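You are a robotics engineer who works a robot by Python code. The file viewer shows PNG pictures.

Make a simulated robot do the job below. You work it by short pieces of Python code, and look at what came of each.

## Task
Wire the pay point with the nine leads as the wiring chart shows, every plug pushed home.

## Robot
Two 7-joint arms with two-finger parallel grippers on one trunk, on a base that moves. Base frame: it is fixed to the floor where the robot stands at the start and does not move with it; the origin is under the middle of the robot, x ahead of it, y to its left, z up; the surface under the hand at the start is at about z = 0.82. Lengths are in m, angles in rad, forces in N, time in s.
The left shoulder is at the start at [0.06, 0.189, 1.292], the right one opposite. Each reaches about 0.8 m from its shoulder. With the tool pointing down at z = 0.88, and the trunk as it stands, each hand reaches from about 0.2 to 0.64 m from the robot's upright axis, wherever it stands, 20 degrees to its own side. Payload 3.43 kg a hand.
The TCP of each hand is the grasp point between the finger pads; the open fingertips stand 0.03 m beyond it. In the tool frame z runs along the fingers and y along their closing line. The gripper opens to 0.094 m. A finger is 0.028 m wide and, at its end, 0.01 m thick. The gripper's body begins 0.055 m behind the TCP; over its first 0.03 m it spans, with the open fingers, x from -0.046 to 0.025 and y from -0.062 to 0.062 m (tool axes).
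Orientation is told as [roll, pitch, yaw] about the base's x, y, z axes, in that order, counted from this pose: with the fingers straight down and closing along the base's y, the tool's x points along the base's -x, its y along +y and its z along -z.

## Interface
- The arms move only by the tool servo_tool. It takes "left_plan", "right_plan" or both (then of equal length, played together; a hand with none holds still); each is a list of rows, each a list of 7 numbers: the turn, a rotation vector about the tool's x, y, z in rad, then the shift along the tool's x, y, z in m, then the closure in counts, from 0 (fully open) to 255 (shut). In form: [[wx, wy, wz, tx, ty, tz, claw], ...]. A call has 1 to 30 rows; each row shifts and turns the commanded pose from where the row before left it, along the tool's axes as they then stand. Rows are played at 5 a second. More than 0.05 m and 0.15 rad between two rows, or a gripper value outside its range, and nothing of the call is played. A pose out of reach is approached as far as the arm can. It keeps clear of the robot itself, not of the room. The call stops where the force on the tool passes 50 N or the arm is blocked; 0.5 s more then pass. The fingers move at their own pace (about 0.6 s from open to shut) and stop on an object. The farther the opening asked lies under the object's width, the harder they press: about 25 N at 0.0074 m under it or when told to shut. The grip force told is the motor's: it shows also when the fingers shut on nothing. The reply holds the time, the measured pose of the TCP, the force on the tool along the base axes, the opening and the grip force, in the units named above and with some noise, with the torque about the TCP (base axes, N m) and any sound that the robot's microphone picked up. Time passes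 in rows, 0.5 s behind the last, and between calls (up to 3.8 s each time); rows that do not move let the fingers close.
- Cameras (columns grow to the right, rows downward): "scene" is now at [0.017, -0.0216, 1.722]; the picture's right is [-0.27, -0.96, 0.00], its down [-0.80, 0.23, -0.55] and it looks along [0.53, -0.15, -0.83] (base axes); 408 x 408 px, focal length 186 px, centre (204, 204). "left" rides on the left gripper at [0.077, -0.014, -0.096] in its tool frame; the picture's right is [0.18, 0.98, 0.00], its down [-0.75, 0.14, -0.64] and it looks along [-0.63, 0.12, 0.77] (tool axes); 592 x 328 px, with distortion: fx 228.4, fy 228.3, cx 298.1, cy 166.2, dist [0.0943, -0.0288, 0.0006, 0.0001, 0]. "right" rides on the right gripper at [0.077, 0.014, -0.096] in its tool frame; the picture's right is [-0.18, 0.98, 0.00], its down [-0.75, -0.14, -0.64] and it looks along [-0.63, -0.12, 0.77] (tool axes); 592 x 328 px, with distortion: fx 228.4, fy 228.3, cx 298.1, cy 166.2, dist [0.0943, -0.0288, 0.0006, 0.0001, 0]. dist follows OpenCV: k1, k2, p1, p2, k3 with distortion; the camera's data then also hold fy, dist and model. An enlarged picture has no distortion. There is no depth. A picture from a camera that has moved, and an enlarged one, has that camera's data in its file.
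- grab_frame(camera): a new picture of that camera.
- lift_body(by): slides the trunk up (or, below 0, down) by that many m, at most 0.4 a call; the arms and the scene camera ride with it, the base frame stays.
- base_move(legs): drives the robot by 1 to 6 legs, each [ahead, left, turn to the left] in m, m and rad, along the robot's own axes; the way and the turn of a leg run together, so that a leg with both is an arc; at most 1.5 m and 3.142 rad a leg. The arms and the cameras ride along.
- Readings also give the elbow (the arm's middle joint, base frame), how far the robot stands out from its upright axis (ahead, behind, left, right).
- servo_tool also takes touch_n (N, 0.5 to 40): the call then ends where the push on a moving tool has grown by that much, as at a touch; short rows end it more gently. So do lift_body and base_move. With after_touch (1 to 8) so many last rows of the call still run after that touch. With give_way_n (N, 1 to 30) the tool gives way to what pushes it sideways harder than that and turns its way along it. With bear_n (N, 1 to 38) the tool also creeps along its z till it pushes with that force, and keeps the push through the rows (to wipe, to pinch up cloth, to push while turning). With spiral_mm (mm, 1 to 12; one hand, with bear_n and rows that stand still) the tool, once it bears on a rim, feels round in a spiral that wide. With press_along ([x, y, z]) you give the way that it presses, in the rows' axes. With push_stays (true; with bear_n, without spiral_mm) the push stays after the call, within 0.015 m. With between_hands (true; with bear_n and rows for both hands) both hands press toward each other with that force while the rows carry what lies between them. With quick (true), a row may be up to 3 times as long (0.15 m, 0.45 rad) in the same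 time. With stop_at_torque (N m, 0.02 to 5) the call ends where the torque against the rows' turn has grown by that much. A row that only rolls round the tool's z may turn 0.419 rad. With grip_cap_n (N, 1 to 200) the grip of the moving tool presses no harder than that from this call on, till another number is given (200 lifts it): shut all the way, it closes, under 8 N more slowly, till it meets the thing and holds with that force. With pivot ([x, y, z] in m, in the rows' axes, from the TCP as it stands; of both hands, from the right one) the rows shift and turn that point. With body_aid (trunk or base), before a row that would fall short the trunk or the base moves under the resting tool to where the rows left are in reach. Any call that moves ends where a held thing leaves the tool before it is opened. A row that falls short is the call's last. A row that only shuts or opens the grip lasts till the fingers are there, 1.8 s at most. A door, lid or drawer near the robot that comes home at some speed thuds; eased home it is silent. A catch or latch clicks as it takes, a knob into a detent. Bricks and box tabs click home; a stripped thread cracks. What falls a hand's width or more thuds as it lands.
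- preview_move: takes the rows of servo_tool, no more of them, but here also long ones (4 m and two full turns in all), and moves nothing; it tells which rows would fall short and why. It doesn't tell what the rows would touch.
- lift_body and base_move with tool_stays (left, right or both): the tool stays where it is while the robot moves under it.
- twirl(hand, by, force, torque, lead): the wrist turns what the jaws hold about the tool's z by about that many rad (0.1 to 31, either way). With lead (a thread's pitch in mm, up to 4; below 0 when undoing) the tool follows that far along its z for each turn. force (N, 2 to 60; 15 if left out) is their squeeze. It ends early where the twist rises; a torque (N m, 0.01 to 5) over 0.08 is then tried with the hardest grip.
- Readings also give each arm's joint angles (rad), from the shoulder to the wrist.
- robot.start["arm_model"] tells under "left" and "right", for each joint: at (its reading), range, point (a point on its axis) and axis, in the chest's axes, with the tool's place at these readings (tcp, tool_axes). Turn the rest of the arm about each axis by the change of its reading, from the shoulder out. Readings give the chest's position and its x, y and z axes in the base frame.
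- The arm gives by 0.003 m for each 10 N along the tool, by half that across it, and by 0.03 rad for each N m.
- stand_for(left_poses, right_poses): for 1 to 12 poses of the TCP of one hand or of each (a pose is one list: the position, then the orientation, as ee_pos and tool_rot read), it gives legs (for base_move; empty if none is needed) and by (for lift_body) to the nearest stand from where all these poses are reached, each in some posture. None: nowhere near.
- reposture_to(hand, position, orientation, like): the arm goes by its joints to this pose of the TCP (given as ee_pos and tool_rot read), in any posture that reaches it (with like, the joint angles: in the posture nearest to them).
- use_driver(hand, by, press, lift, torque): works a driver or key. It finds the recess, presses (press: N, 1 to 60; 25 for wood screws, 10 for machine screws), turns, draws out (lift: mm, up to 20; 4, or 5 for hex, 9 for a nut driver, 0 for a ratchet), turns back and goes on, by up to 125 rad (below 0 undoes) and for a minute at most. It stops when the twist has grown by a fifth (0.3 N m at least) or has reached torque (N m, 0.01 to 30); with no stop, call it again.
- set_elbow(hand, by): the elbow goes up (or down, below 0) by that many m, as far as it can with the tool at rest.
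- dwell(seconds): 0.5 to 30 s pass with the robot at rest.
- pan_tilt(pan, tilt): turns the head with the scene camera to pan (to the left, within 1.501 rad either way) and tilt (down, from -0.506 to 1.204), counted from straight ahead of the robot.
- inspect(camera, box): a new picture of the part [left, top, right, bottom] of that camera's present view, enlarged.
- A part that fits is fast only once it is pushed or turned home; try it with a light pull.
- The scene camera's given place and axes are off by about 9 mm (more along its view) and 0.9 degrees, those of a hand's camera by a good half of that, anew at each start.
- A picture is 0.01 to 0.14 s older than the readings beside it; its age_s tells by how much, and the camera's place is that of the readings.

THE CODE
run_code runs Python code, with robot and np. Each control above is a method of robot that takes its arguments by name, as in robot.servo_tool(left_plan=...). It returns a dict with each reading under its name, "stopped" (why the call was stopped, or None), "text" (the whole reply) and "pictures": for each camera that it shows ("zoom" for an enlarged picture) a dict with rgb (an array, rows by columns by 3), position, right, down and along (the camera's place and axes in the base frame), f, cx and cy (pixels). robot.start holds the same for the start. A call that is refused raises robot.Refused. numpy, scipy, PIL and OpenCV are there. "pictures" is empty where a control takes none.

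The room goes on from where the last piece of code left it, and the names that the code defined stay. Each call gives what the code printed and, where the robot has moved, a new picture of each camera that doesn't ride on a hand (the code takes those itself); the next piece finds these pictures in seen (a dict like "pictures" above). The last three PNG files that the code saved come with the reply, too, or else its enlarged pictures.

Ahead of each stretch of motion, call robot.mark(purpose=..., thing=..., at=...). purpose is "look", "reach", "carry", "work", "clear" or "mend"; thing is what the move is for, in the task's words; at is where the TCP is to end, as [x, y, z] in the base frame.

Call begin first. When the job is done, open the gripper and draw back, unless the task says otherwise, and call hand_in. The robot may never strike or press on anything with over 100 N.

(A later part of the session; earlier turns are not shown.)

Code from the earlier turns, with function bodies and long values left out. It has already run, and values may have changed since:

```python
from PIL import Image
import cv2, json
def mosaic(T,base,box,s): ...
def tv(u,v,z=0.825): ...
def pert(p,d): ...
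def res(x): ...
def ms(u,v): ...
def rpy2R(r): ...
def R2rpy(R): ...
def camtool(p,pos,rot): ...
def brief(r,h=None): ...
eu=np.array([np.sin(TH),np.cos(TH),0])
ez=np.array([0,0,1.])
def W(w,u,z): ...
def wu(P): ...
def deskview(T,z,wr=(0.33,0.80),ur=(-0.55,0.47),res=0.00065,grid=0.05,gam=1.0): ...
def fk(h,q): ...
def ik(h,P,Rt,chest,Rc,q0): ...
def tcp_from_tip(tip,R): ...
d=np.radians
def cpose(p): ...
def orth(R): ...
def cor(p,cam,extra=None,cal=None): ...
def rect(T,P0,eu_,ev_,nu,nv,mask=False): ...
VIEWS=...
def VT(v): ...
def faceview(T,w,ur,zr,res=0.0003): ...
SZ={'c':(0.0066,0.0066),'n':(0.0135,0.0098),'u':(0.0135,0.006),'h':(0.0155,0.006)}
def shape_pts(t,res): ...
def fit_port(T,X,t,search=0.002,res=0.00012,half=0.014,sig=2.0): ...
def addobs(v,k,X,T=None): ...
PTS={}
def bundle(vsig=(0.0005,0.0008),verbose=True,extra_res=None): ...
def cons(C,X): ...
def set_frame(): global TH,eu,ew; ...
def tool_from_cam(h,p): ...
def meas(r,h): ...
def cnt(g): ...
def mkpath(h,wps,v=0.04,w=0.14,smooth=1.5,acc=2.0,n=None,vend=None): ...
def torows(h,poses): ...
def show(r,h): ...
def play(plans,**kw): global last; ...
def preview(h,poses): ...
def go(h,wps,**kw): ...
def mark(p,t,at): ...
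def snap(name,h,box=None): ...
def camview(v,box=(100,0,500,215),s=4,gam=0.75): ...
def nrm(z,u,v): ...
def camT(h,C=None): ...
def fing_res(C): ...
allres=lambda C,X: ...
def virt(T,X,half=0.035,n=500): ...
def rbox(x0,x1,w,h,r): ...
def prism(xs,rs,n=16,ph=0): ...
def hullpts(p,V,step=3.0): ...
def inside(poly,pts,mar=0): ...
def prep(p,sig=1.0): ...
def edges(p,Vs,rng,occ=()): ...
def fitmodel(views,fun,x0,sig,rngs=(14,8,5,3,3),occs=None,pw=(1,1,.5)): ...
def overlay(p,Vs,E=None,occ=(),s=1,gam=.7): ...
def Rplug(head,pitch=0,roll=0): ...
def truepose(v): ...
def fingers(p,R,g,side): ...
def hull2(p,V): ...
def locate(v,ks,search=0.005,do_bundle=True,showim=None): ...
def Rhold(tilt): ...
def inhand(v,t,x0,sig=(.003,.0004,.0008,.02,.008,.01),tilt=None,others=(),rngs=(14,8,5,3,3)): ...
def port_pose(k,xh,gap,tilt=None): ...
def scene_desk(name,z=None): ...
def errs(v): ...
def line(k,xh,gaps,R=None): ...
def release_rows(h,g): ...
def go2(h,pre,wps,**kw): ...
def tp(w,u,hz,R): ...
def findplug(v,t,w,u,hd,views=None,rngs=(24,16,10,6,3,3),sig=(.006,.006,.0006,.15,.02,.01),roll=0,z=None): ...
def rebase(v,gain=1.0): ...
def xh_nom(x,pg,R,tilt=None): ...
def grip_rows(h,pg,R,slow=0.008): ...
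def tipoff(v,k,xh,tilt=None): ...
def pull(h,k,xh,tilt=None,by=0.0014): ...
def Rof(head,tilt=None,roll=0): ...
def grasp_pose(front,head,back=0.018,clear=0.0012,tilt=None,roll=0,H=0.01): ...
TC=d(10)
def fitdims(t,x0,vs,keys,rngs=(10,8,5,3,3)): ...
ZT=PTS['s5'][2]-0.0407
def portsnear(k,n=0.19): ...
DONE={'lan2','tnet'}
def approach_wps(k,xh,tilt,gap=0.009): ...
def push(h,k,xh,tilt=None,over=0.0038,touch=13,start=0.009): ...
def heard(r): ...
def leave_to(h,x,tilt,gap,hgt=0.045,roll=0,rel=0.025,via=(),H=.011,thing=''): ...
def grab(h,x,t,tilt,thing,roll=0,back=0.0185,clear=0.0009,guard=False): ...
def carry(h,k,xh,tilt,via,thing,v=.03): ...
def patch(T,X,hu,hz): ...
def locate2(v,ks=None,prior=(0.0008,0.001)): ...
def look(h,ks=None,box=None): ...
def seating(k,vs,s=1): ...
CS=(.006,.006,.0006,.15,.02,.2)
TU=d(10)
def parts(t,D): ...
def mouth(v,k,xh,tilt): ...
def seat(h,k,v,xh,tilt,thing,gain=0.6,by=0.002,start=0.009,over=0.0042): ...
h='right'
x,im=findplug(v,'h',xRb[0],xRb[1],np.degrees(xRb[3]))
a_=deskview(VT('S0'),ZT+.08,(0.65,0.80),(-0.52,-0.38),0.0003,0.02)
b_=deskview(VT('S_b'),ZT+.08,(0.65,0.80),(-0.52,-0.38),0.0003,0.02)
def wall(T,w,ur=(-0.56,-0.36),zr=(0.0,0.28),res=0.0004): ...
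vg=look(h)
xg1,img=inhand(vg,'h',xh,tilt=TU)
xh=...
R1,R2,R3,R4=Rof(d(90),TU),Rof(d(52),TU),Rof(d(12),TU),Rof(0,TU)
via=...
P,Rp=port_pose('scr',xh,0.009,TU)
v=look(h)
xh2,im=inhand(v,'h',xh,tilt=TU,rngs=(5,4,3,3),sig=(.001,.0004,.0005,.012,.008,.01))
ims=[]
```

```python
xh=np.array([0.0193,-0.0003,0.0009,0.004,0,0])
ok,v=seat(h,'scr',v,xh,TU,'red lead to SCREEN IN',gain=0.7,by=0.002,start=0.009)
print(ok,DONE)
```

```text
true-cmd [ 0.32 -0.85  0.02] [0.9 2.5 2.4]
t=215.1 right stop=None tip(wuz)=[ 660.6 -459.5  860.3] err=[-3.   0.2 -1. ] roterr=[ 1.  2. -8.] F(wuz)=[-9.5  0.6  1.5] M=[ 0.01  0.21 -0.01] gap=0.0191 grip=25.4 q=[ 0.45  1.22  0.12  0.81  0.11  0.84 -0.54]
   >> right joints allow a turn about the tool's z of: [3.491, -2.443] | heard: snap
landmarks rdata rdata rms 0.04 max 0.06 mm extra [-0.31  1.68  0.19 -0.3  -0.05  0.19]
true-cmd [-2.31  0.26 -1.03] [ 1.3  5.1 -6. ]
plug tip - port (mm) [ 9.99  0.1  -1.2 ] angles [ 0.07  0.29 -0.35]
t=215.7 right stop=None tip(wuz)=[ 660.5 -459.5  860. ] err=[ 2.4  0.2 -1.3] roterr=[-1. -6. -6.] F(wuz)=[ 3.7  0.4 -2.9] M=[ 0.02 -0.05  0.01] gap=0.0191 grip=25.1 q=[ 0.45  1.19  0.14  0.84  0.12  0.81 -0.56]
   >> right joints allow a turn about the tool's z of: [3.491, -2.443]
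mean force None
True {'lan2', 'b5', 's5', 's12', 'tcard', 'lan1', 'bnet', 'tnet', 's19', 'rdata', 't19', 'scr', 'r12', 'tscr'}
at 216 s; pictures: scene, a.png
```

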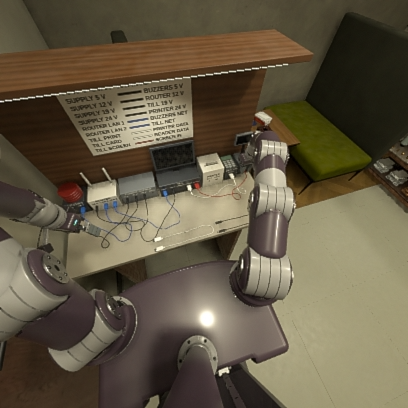

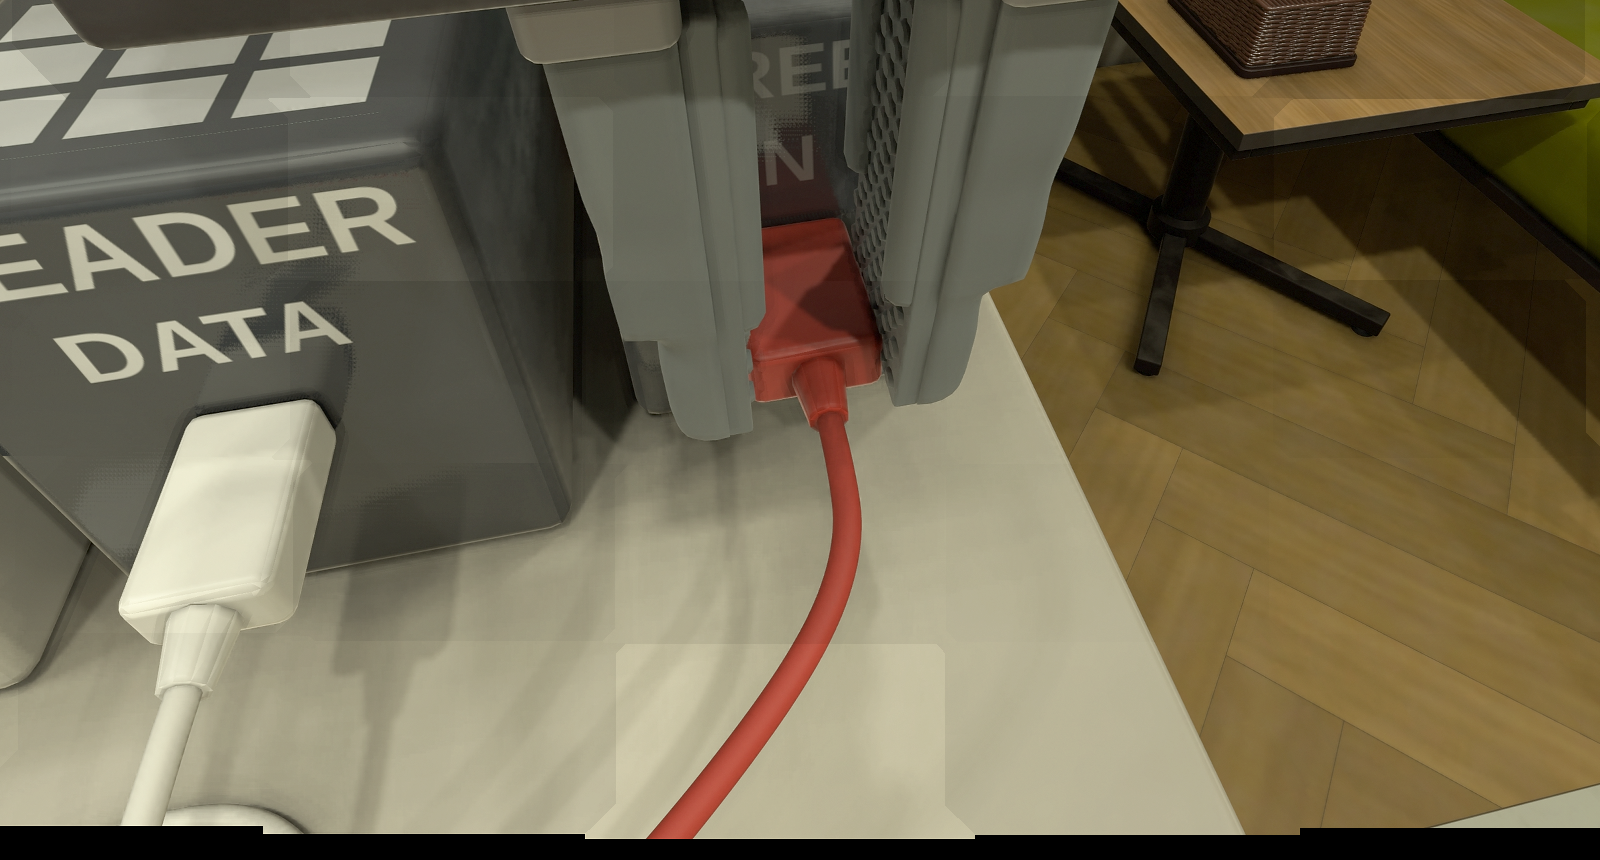

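```python
print(CS)
xK,im=findplug('R58','c',0.383,-0.219,90,views=['S_e'],sig=CS) if False else findplug('S_e','c',0.383,-0.219,90,sig=CS)
xK[2]=ZT+.005;xK[4:]=0
Rm=Rof(d(42),TC)
pg_,Rg_=grasp_pose(W(*xK[:3]),xK[3],tilt=TC,H=.011)
preview(h,mkpath(h,[(tp(0.53,-0.36,0.10,Rm),Rm,None),(pg_-0.045*Rg_[:,2],Rg_,None),(pg_,Rg_,None)],v=.05))
r=leave_to(h,xK,TC,0.022,rel=0.028,via=[(tp(0.530,-0.362,0.100,Rm),Rm,None)],H=.011,thing='black lead, plug for PRINTER 24 V')
v=look(h)
x,im=findplug(v,'c',xK[0],xK[1],np.degrees(xK[3]),sig=CS)
Image.fromarray(im).save('b.png');Image.fromarray(camview(v)).save('a.png');Image.fromarray(scene_desk('S_f')).save('c.png')
```

```text
(0.006, 0.006, 0.0006, 0.15, 0.02, 0.2)
plug [ 383.7 -217.5  827.1] [89.7 -0.5 14.7] +- [0.24 0.16 0.6 ] [0.4 0.9 1.1] height over desk 5.4
preview: every row is in reach
rows 17
t=220.1 right stop=None tip(wuz)=[ 383.6 -242.1  867.8] err=[-0.1  1.3 -1.5] roterr=[-5. -4.  1.] F(wuz)=[ 0.7 -0.7  0.3] M=[ 0.    0.   -0.01] gap=0.0224 grip=0.1 q=[ 0.28  0.19  0.86  1.9   0.61  0.29 -2.47]
   >> right joints allow a turn about the tool's z of: [6.109, -0.698]
no landmarks
true-cmd [-0.4   1.77 -0.86] [-3.1 -1.9 -0.3]
plug [ 381.9 -217.9  827.9] [89.6  0.5 11.2] +- [0.08 0.42 0.51] [0.2 0.7 4.3] height over desk 6.3
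at 220 s; pictures: scene, b.png, a.png, c.png
```

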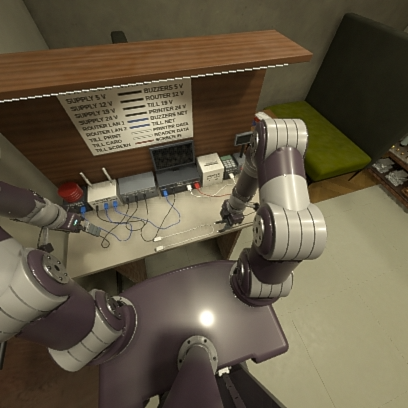

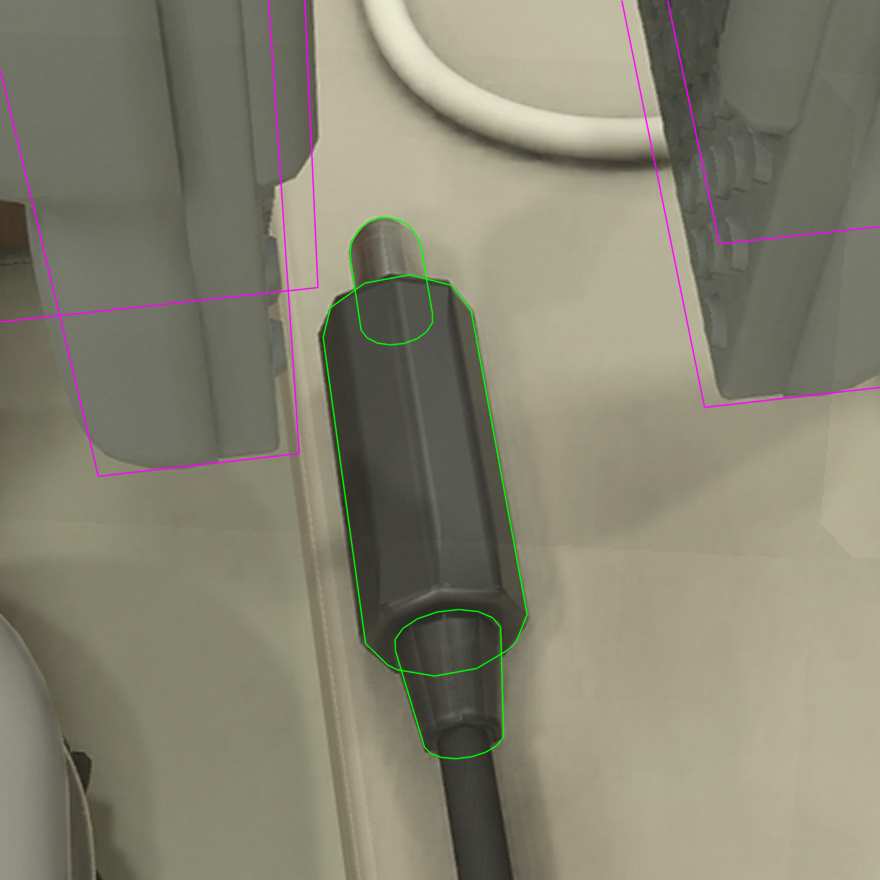

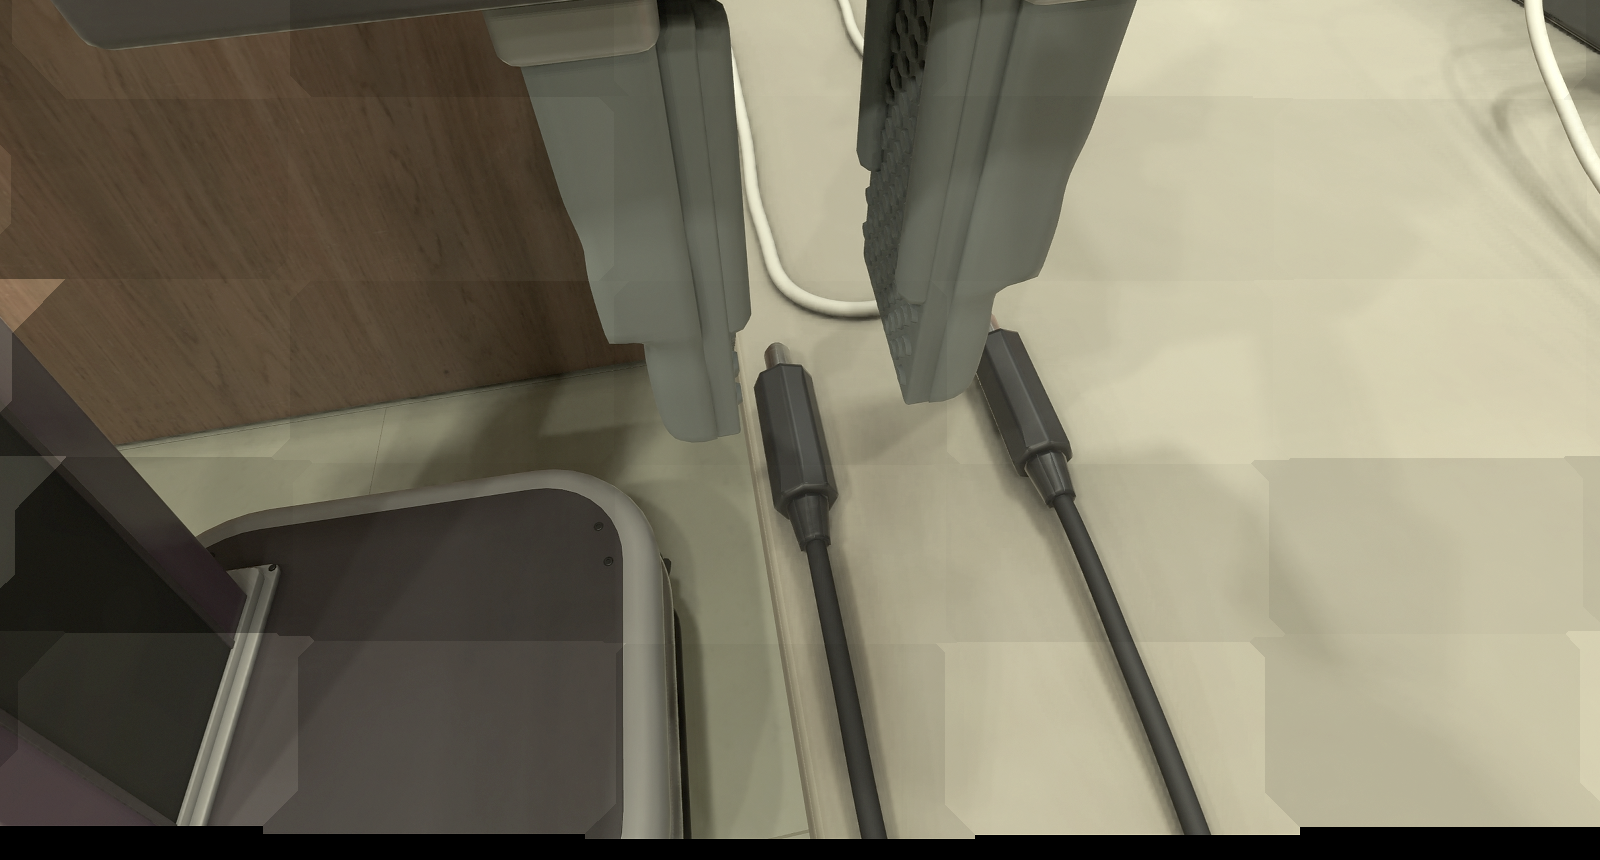

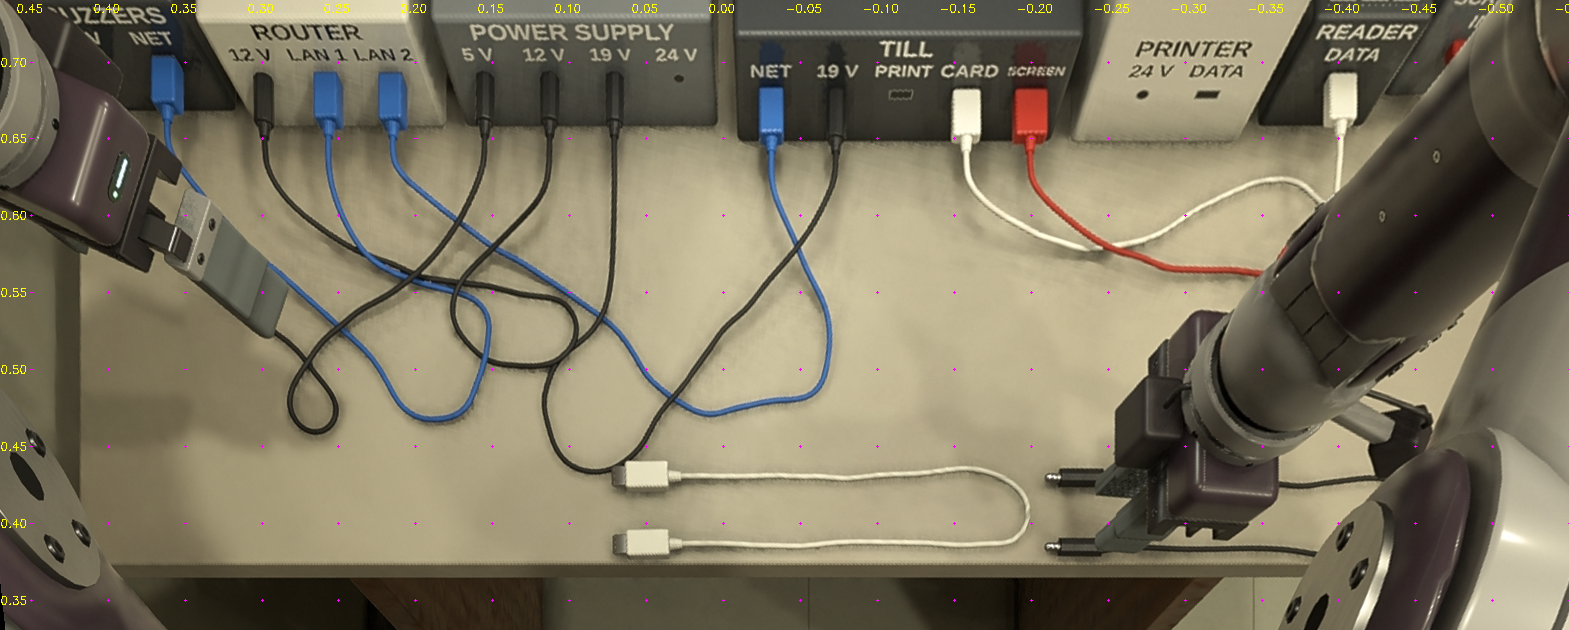

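```python
print([a for a in VIEWS if a[0]=='R'][-10:])
for a in('R54','R58','R59',v):
    if a not in VIEWS: continue
    print(a,(wu(truepose(a)[0])*1000).round())
    for (w_,u_) in((0.428,-0.218),(0.383,-0.218)):
        try: xx,im=findplug(a,'c',w_,u_,90,sig=(.006,.006,.003,.15,.02,.2))
        except Exception as e: print('--',e)
```

```text
['R53', 'R54', 'R55', 'R56', 'R57', 'R58', 'R59', 'R60', 'R61', 'R62']
R54 [ 510. -195.  900.]
plug [ 428.4 -217.7  826.2] [90.   0.6  5. ] +- [0.65 0.59 1.28] [0.5 0.8 5.7] height over desk 4.5
plug [ 386.3 -219.1  829.7] [ 89.9   1.1 -13.7] +- [1.53 0.89 1.86] [0.9 0.8 5.6] height over desk 8.1
R58 [ 466. -201.  899.]
plug [ 428.9 -217.8  826.7] [ 89.7   0.2 -17.9] +- [0.25 0.6  1.17] [0.3 1.  2.5] height over desk 5.1
plug [ 383.9 -217.8  827.4] [ 89.5   0.8 -14.9] +- [0.99 1.01 1.93] [0.5 0.8 3.9] height over desk 5.7
R59 [ 463. -193.  853.]
plug [ 427.7 -217.2  826.7] [89.8  0.2  8.3] +- [0.18 0.36 0.56] [0.3 0.9 2.6] height over desk 5.0
plug [ 381.8 -216.1  825.8] [89.8  0.1 -2.2] +- [0.5  0.45 0.68] [0.6 0.8 1.8] height over desk 4.1
R62 [ 383. -247.  898.]
plug [ 426.5 -218.3  828. ] [89.4 -0.1 10.1] +- [0.44 0.8  1.1 ] [0.5 1.  2.4] height over desk 6.3
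plug [ 381.5 -220.6  831.4] [89.4  2.4 12.1] +- [0.09 0.54 0.65] [0.2 0.7 4.4] height over desk 9.8
at 220 s; pictures: none, as the robot has not moved
```

```python
x,im=findplug(v,'c',0.382,-0.218,89.6,sig=(.006,.006,.0004,.15,.01,.2))
rebase(v,0.4)
pg,Rg,xh=grab(h,x,'c',TC,'black lead, plug for PRINTER 24 V',clear=0.0012,guard=True)
vg=look(h);xg1,img=inhand(vg,'c',xh,tilt=TC,sig=(.003,.0004,.001,.02,.008,.3));print(xh*1000)
Image.fromarray(img).save('b.png');Image.fromarray(camview(vg)).save('a.png')
```

```text
plug [ 381.9 -217.5  827.5] [89.6  0.2 11.3] +- [0.08 0.29 0.36] [0.2 0.5 4.5] height over desk 5.9
true-cmd [-0.4   1.77 -0.86] [-3.1 -1.9 -0.3]
t=222.4 right stop=None tip(wuz)=[ 381.6 -235.8  824.6] err=[-0.2  0.3 -0.6] roterr=[-4. -2.  2.] F(wuz)=[ 0.7 -0.3  0.4] M=[-0.05  0.02  0.01] gap=0.0224 grip=0.0 q=[ 0.26  0.22  1.06  1.73  0.76  0.24 -2.61]
   >> right joints allow a turn about the tool's z of: [6.283, -0.698]
t=222.9 right stop=None tip(wuz)=[ 381.3 -236.4  824.8] err=[-0.5 -0.2 -0.4] roterr=[-4. -0.  2.] F(wuz)=[0.2 0.6 0.1] M=[-0.03 -0.01 -0.02] gap=0.0106 grip=24.8 q=[ 0.26  0.22  1.06  1.73  0.76  0.24 -2.6 ]
   >> right joints allow a turn about the tool's z of: [6.283, -0.698]
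no landmarks
true-cmd [-1.37  0.91 -0.88] [-5.6 -1.5  1.3]
inhand [ 1.7810e+01 -1.5000e-01  2.5500e+00 -1.5230e+01 -7.5800e+00 -2.1383e+02] +- [ 0.68  0.18  0.68 16.68  4.63 52.41] front [ 380.7 -217.5  826.8]
[18.5         0.          2.23571453  0.          0.          0.        ]
at 223 s; pictures: scene, b.png, a.png
```

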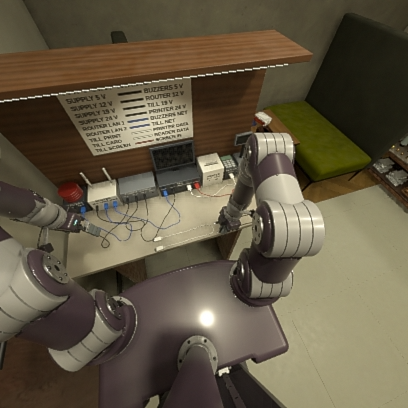

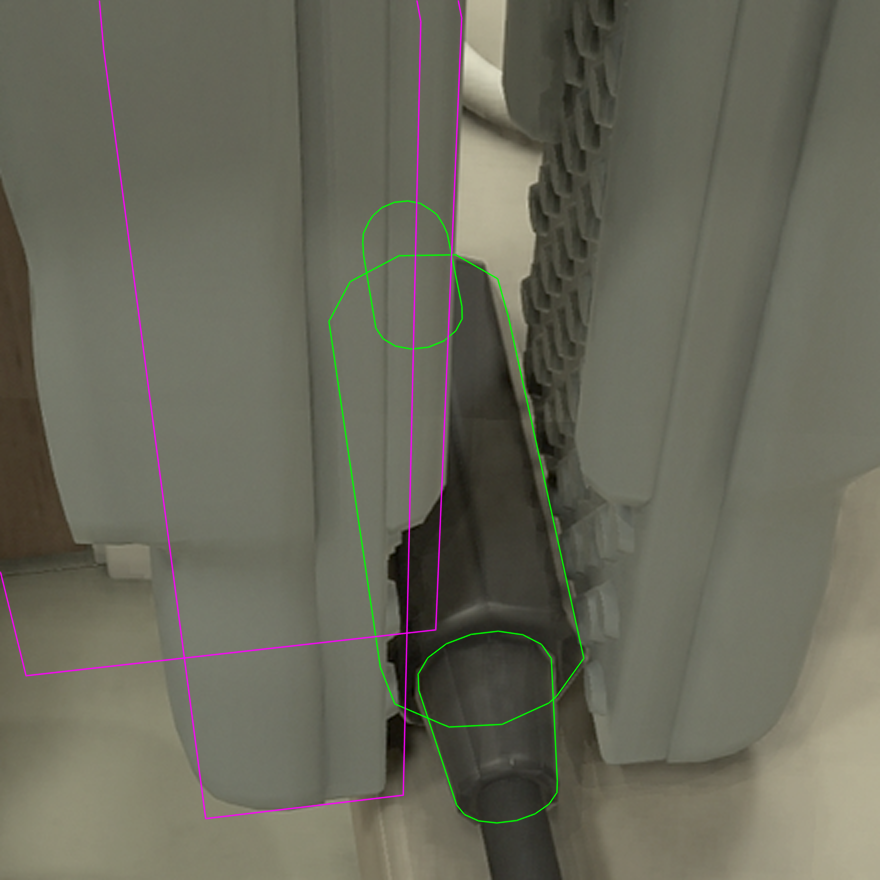

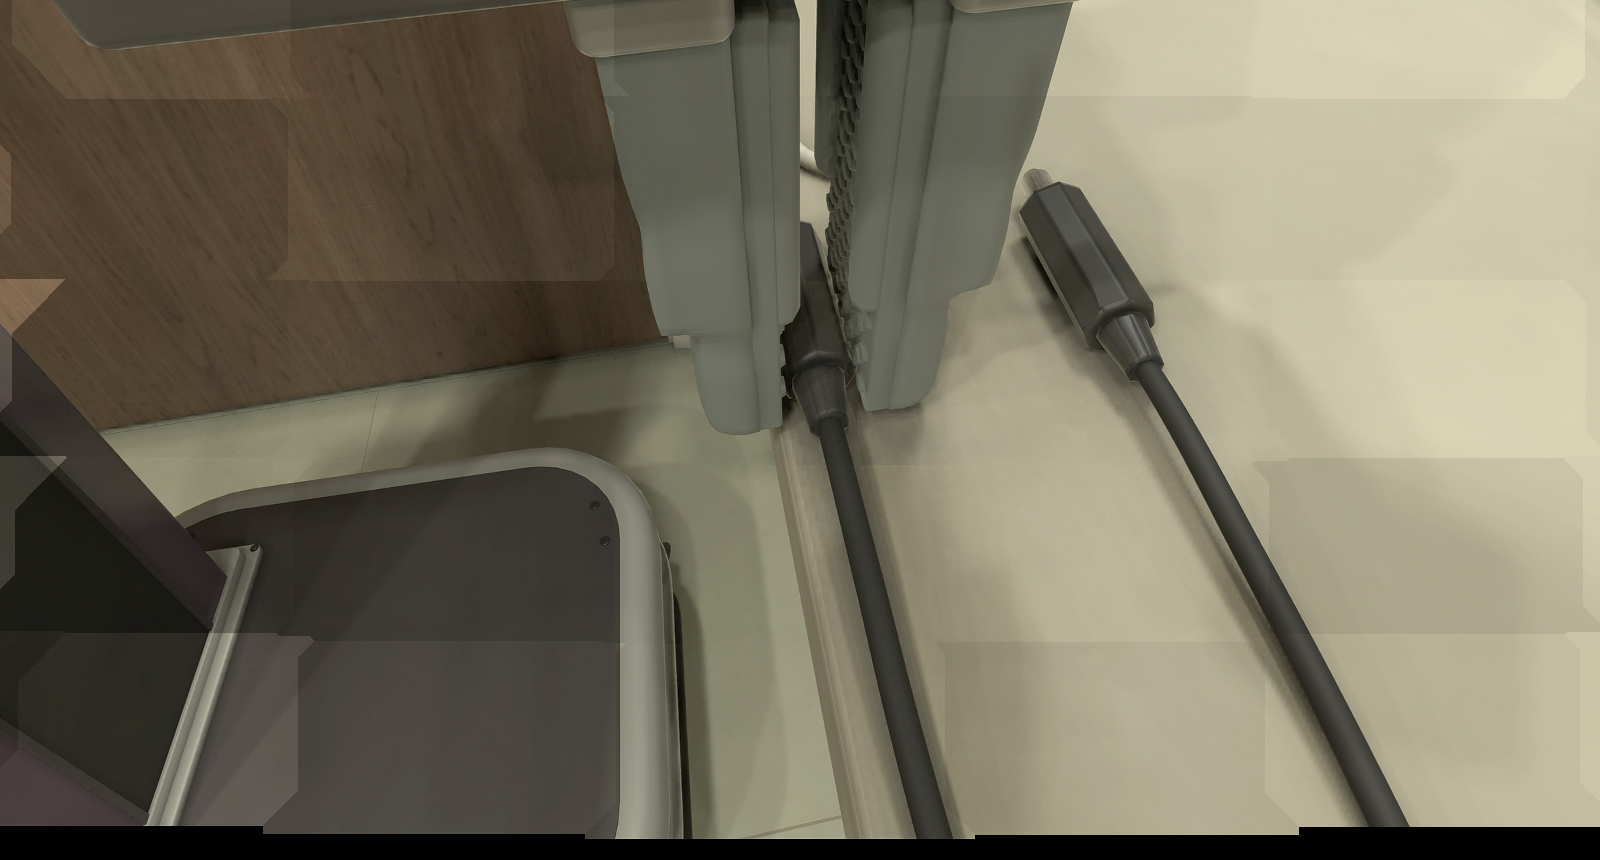

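```python
xh=np.array([0.0184,0,0.002,0,0,0])
R1,R2,R3=Rof(d(88),TC),Rof(d(55),TC),Rof(d(12),TC)
via=[(tp(0.388,-0.242,0.040,R1),R1,None,0.025),(tp(0.468,-0.275,0.095,R2),R2,None),(tp(0.560,-0.270,0.072,R3),R3,None)]
r=carry(h,'p24',xh,TC,via,'black lead to PRINTER 24 V',v=.035)
v=look(h)
xh2,im=inhand(v,'c',np.r_[xh[:5],xg1[5]],tilt=TC,rngs=(7,5,3,3),sig=(.0015,.0004,.0007,.015,.008,.2));e=tipoff(v,'p24',np.r_[xh2[:5],0],TC)
Image.fromarray(np.hstack([img,im])).save('b.png');Image.fromarray(camview(v)).save('a.png');Image.fromarray(scene_desk('S_g')).save('c.png')
```

```text
t=226.8 right stop=None tip(wuz)=[ 612.5 -261.4  858.9] err=[ 0.4 -0.7 -1.4] roterr=[ 1. -3. -1.] F(wuz)=[-0.1  0.3  0.2] M=[ 0.    0.03 -0.01] gap=0.0106 grip=24.5 q=[ 0.1   0.83  0.28  1.48  0.07  0.39 -0.2 ]
   >> right joints allow a turn about the tool's z of: [3.142, -2.793]
landmarks tprint tcard tcard tscr tscr rdata rdata TPRINT rms 0.10 max 0.35 mm extra [-0.67  1.13 -2.65 -0.31 -0.33  0.67]
true-cmd [ 0.56 -0.93 -0.21] [ 2.2 -3.6  1. ]
inhand [ 1.7730e+01 -1.3000e-01  2.1400e+00 -6.2500e+00 -5.0300e+00 -3.5062e+02] +- [ 0.51  0.14  0.57 12.98  3.84 85.39] front [ 630.4 -261.7  862.3]
plug tip - port (mm) [-9.01 -1.02  0.11] angles [ 0.12 -0.56 -0.23]
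at 227 s; pictures: scene, b.png, a.png, c.png
```

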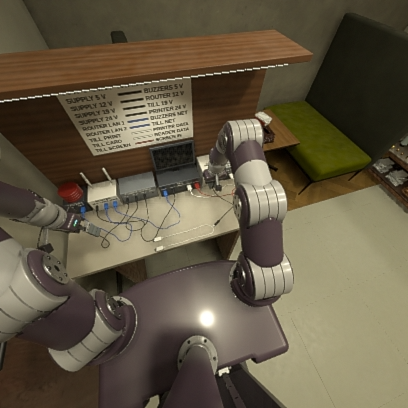

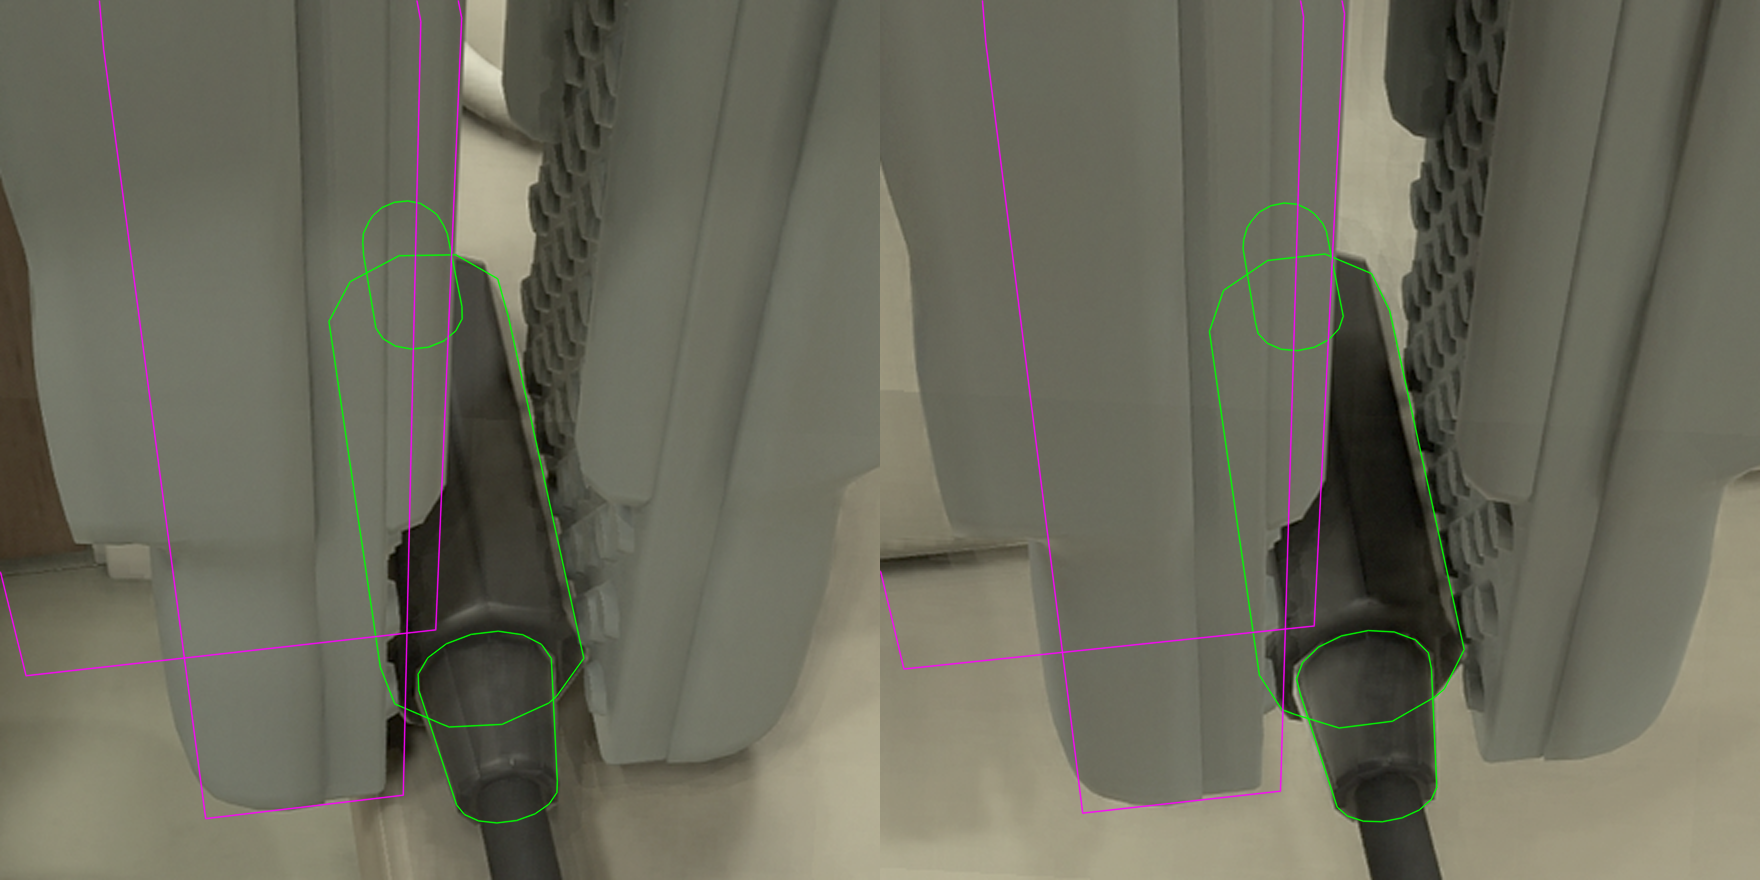

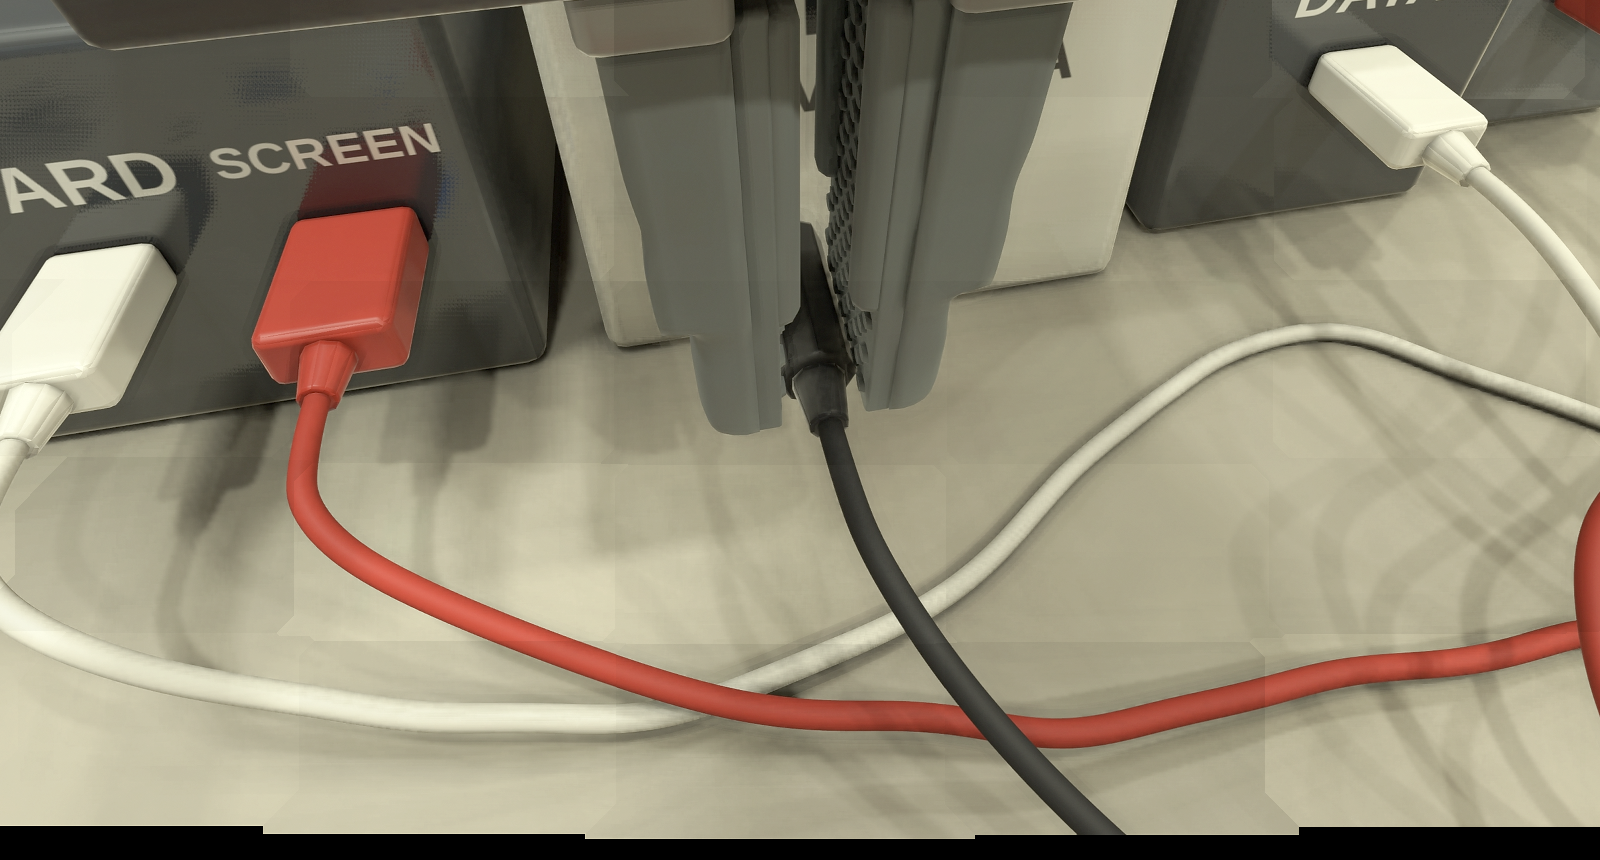

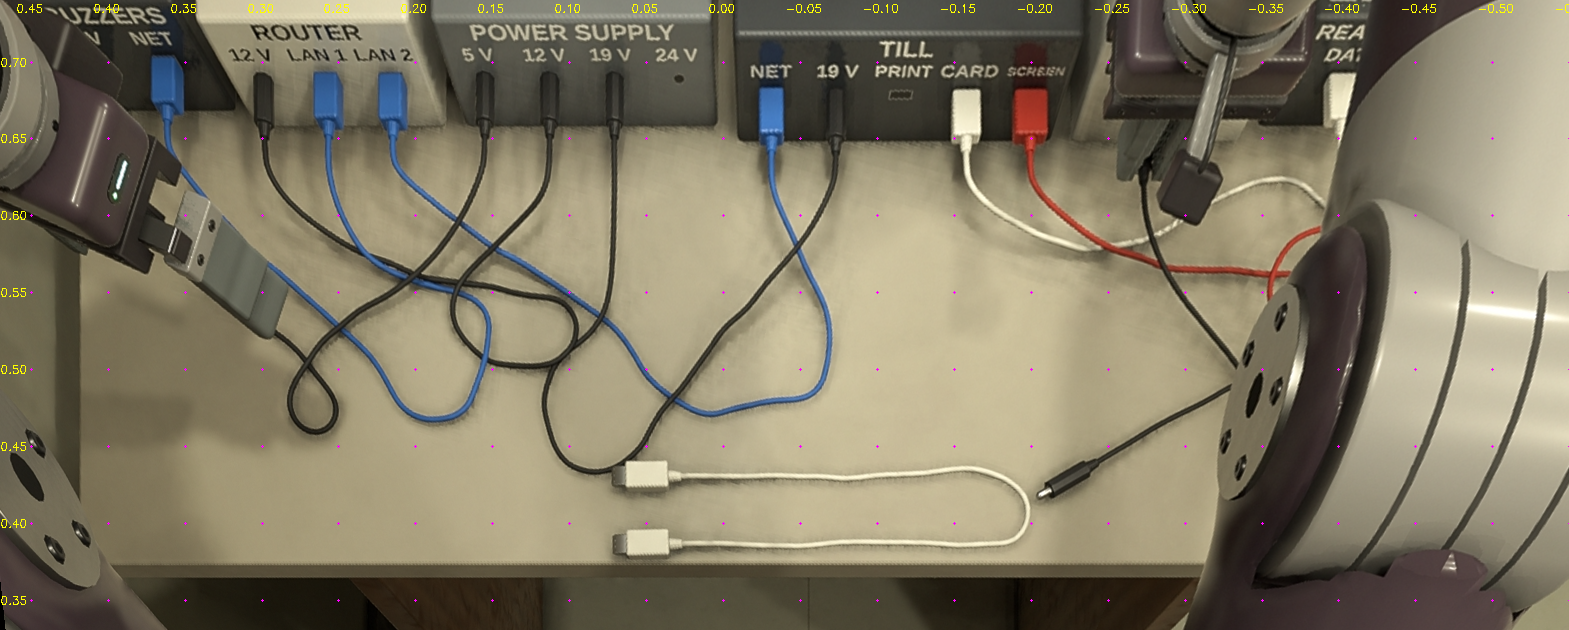

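```python
xh=np.array([0.0179,-0.0001,0.0020,-0.003,-0.002,0])
ok,v=seat(h,'p24',v,xh,TC,'black lead to PRINTER 24 V',gain=0.6,by=0.002,start=0.009)
print(ok,DONE)
Image.fromarray(scene_desk('S_h')).save('c.png')
```

```text
true-cmd [ 0.56 -0.93 -0.21] [ 2.2 -3.6  1. ]
t=229.4 right stop=None tip(wuz)=[ 629.3 -259.7  859.9] err=[-5.   1.  -0.4] roterr=[ 0. 15. -5.] F(wuz)=[-9.4 -0.8  0.9] M=[-0.07  0.29 -0.05] gap=0.0106 grip=24.9 q=[ 0.09  0.9   0.23  1.38  0.04  0.48 -0.15]
   >> right joints allow a turn about the tool's z of: [3.142, -2.793] | heard: snap
landmarks tcard tcard tscr tscr rdata rdata scr TPRINT rms 0.13 max 0.49 mm extra [ 0.14  1.46 -0.76 -0.06  0.13  1.34]
true-cmd [-3.85  0.06  0.44] [-2.6 13.2 -4.8]
plug tip - port (mm) [ 9.03 -0.17  0.01] angles [-0.15  0.75 -0.27]
t=230.1 right stop=None tip(wuz)=[ 629.3 -259.8  859.6] err=[ 0.3  1.  -0.7] roterr=[-4.  2. -6.] F(wuz)=[ 0.2 -2.5  0. ] M=[-0.08 -0.03 -0.04] gap=0.0106 grip=24.9 q=[ 0.09  0.88  0.24  1.4   0.04  0.45 -0.16]
   >> right joints allow a turn about the tool's z of: [3.142, -2.793]
mean force None
True {'lan2', 'b5', 's5', 's12', 'tcard', 'lan1', 'bnet', 'tnet', 's19', 'rdata', 't19', 'scr', 'p24', 'r12', 'tscr'}
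at 230 s; pictures: scene, a.png, c.png
```

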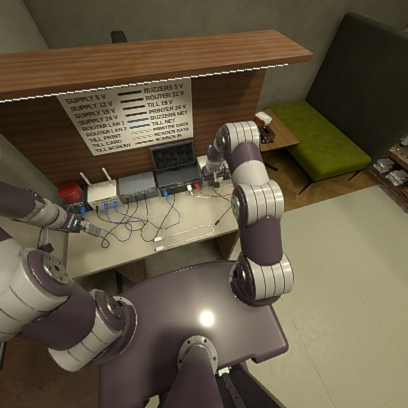

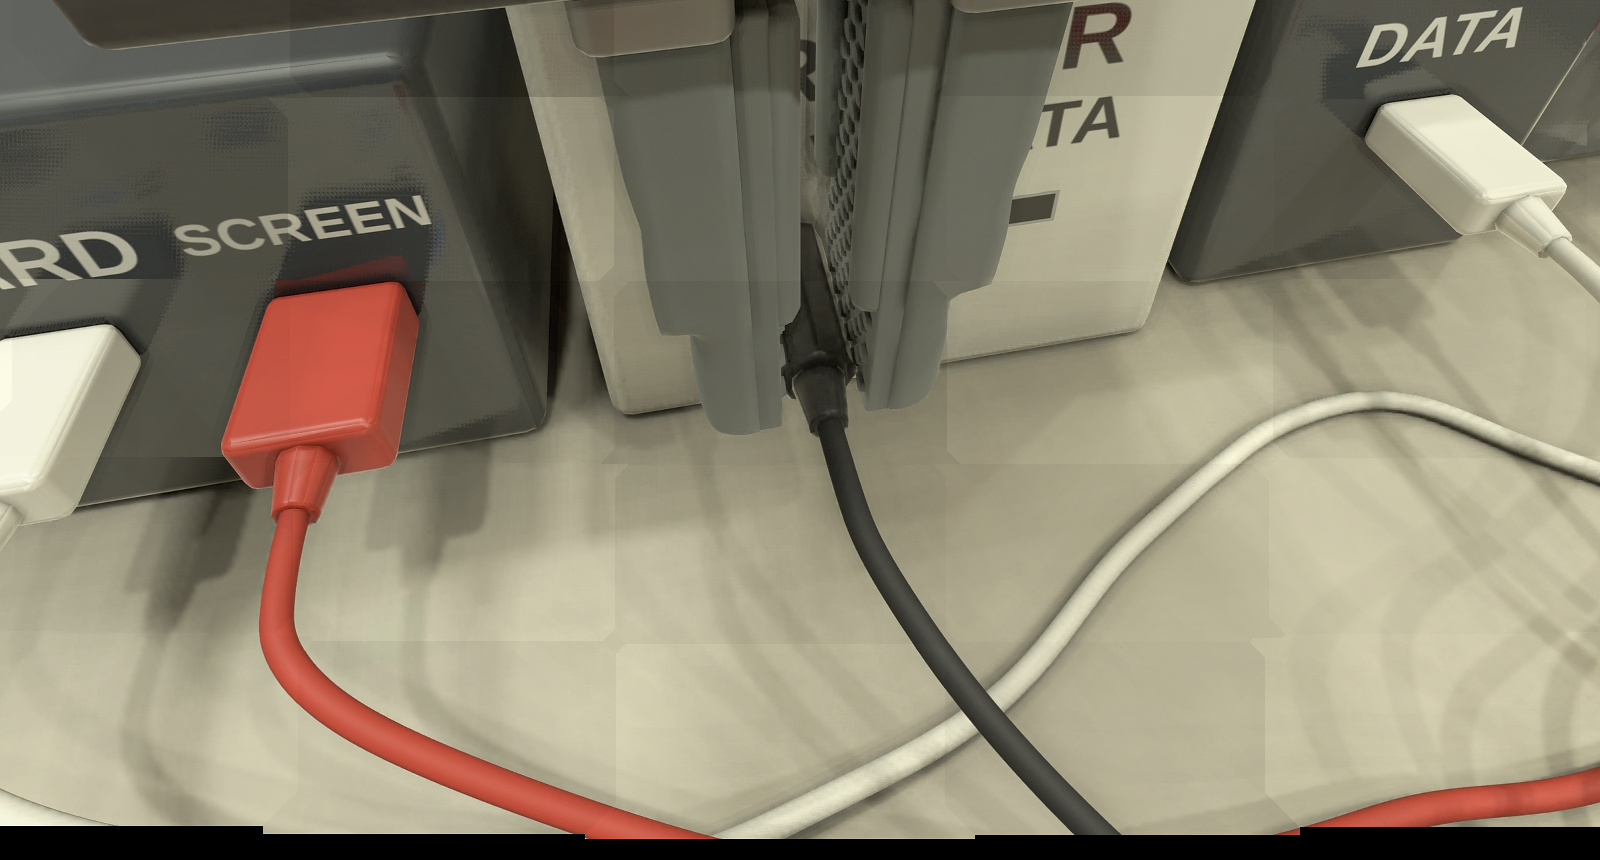

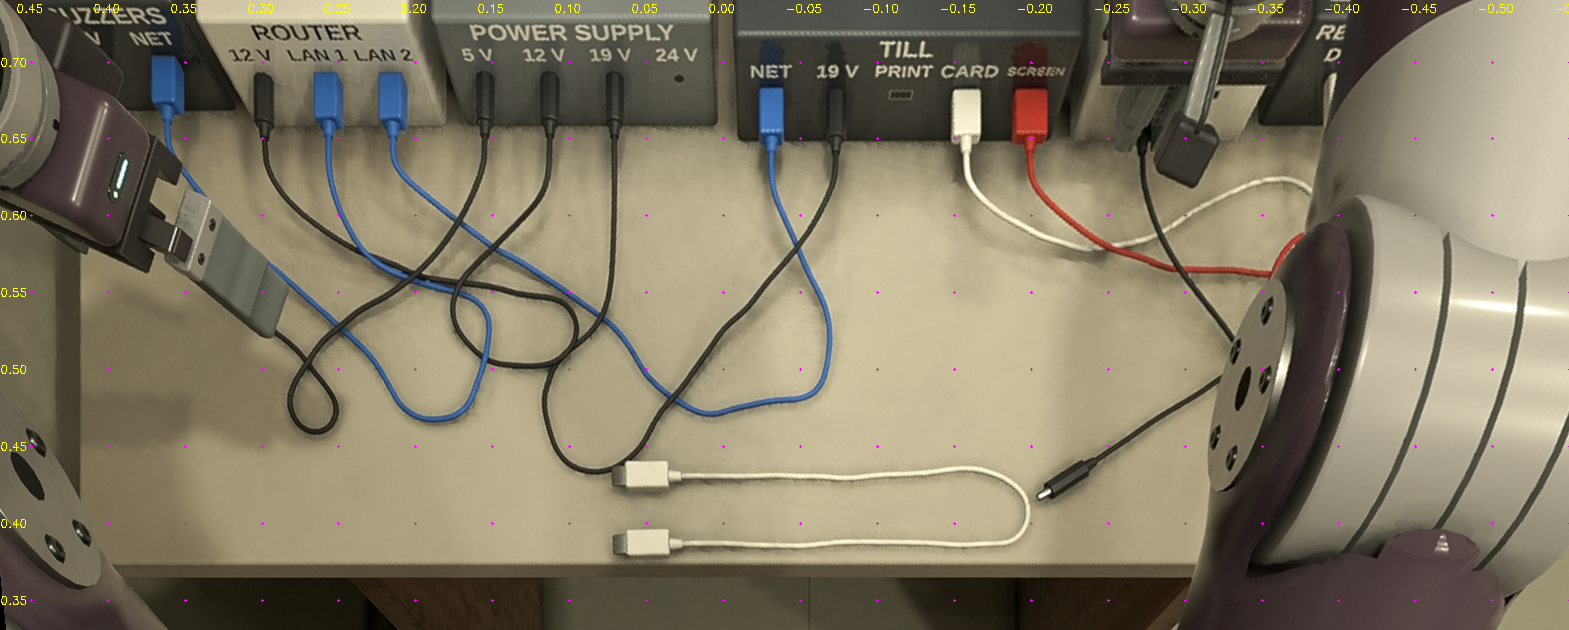

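```python
xK,im=findplug('S_h','c',0.4215,-0.213,123,sig=CS);xK[2]=ZT+.005;xK[4:]=0
Image.fromarray(im).save('b.png')
for hd in(xK[3],d(112)):
    Rm=Rof(d(60),TC)
    pg_,Rg_=grasp_pose(W(*xK[:3]),hd,tilt=TC,H=.011)
    ps=mkpath(h,[(tp(0.53,-0.25,0.085,Rm),Rm,None),(pg_-0.045*Rg_[:,2],Rg_,None),(pg_,Rg_,None)],v=.05)
    print(robot.preview_move(right_plan=torows(h,ps))['text'][:900])
print([ (j['range']) for j in robot.start['arm_model']['right']['joints']] if 'joints' in robot.start['arm_model']['right'] else robot.start['arm_model']['right'].keys())
```

```text
plug [ 420.  -210.9  827. ] [123.4  -1.6 -15.2] +- [0.27 0.16 0.6 ] [0.2 0.7 1.1] height over desk 5.4
every row is in reach
every row is in reach
dict_keys(['at', 'range', 'point', 'axis', 'slides', 'tcp', 'tool_axes'])
at 230 s; pictures: scene, b.png
```

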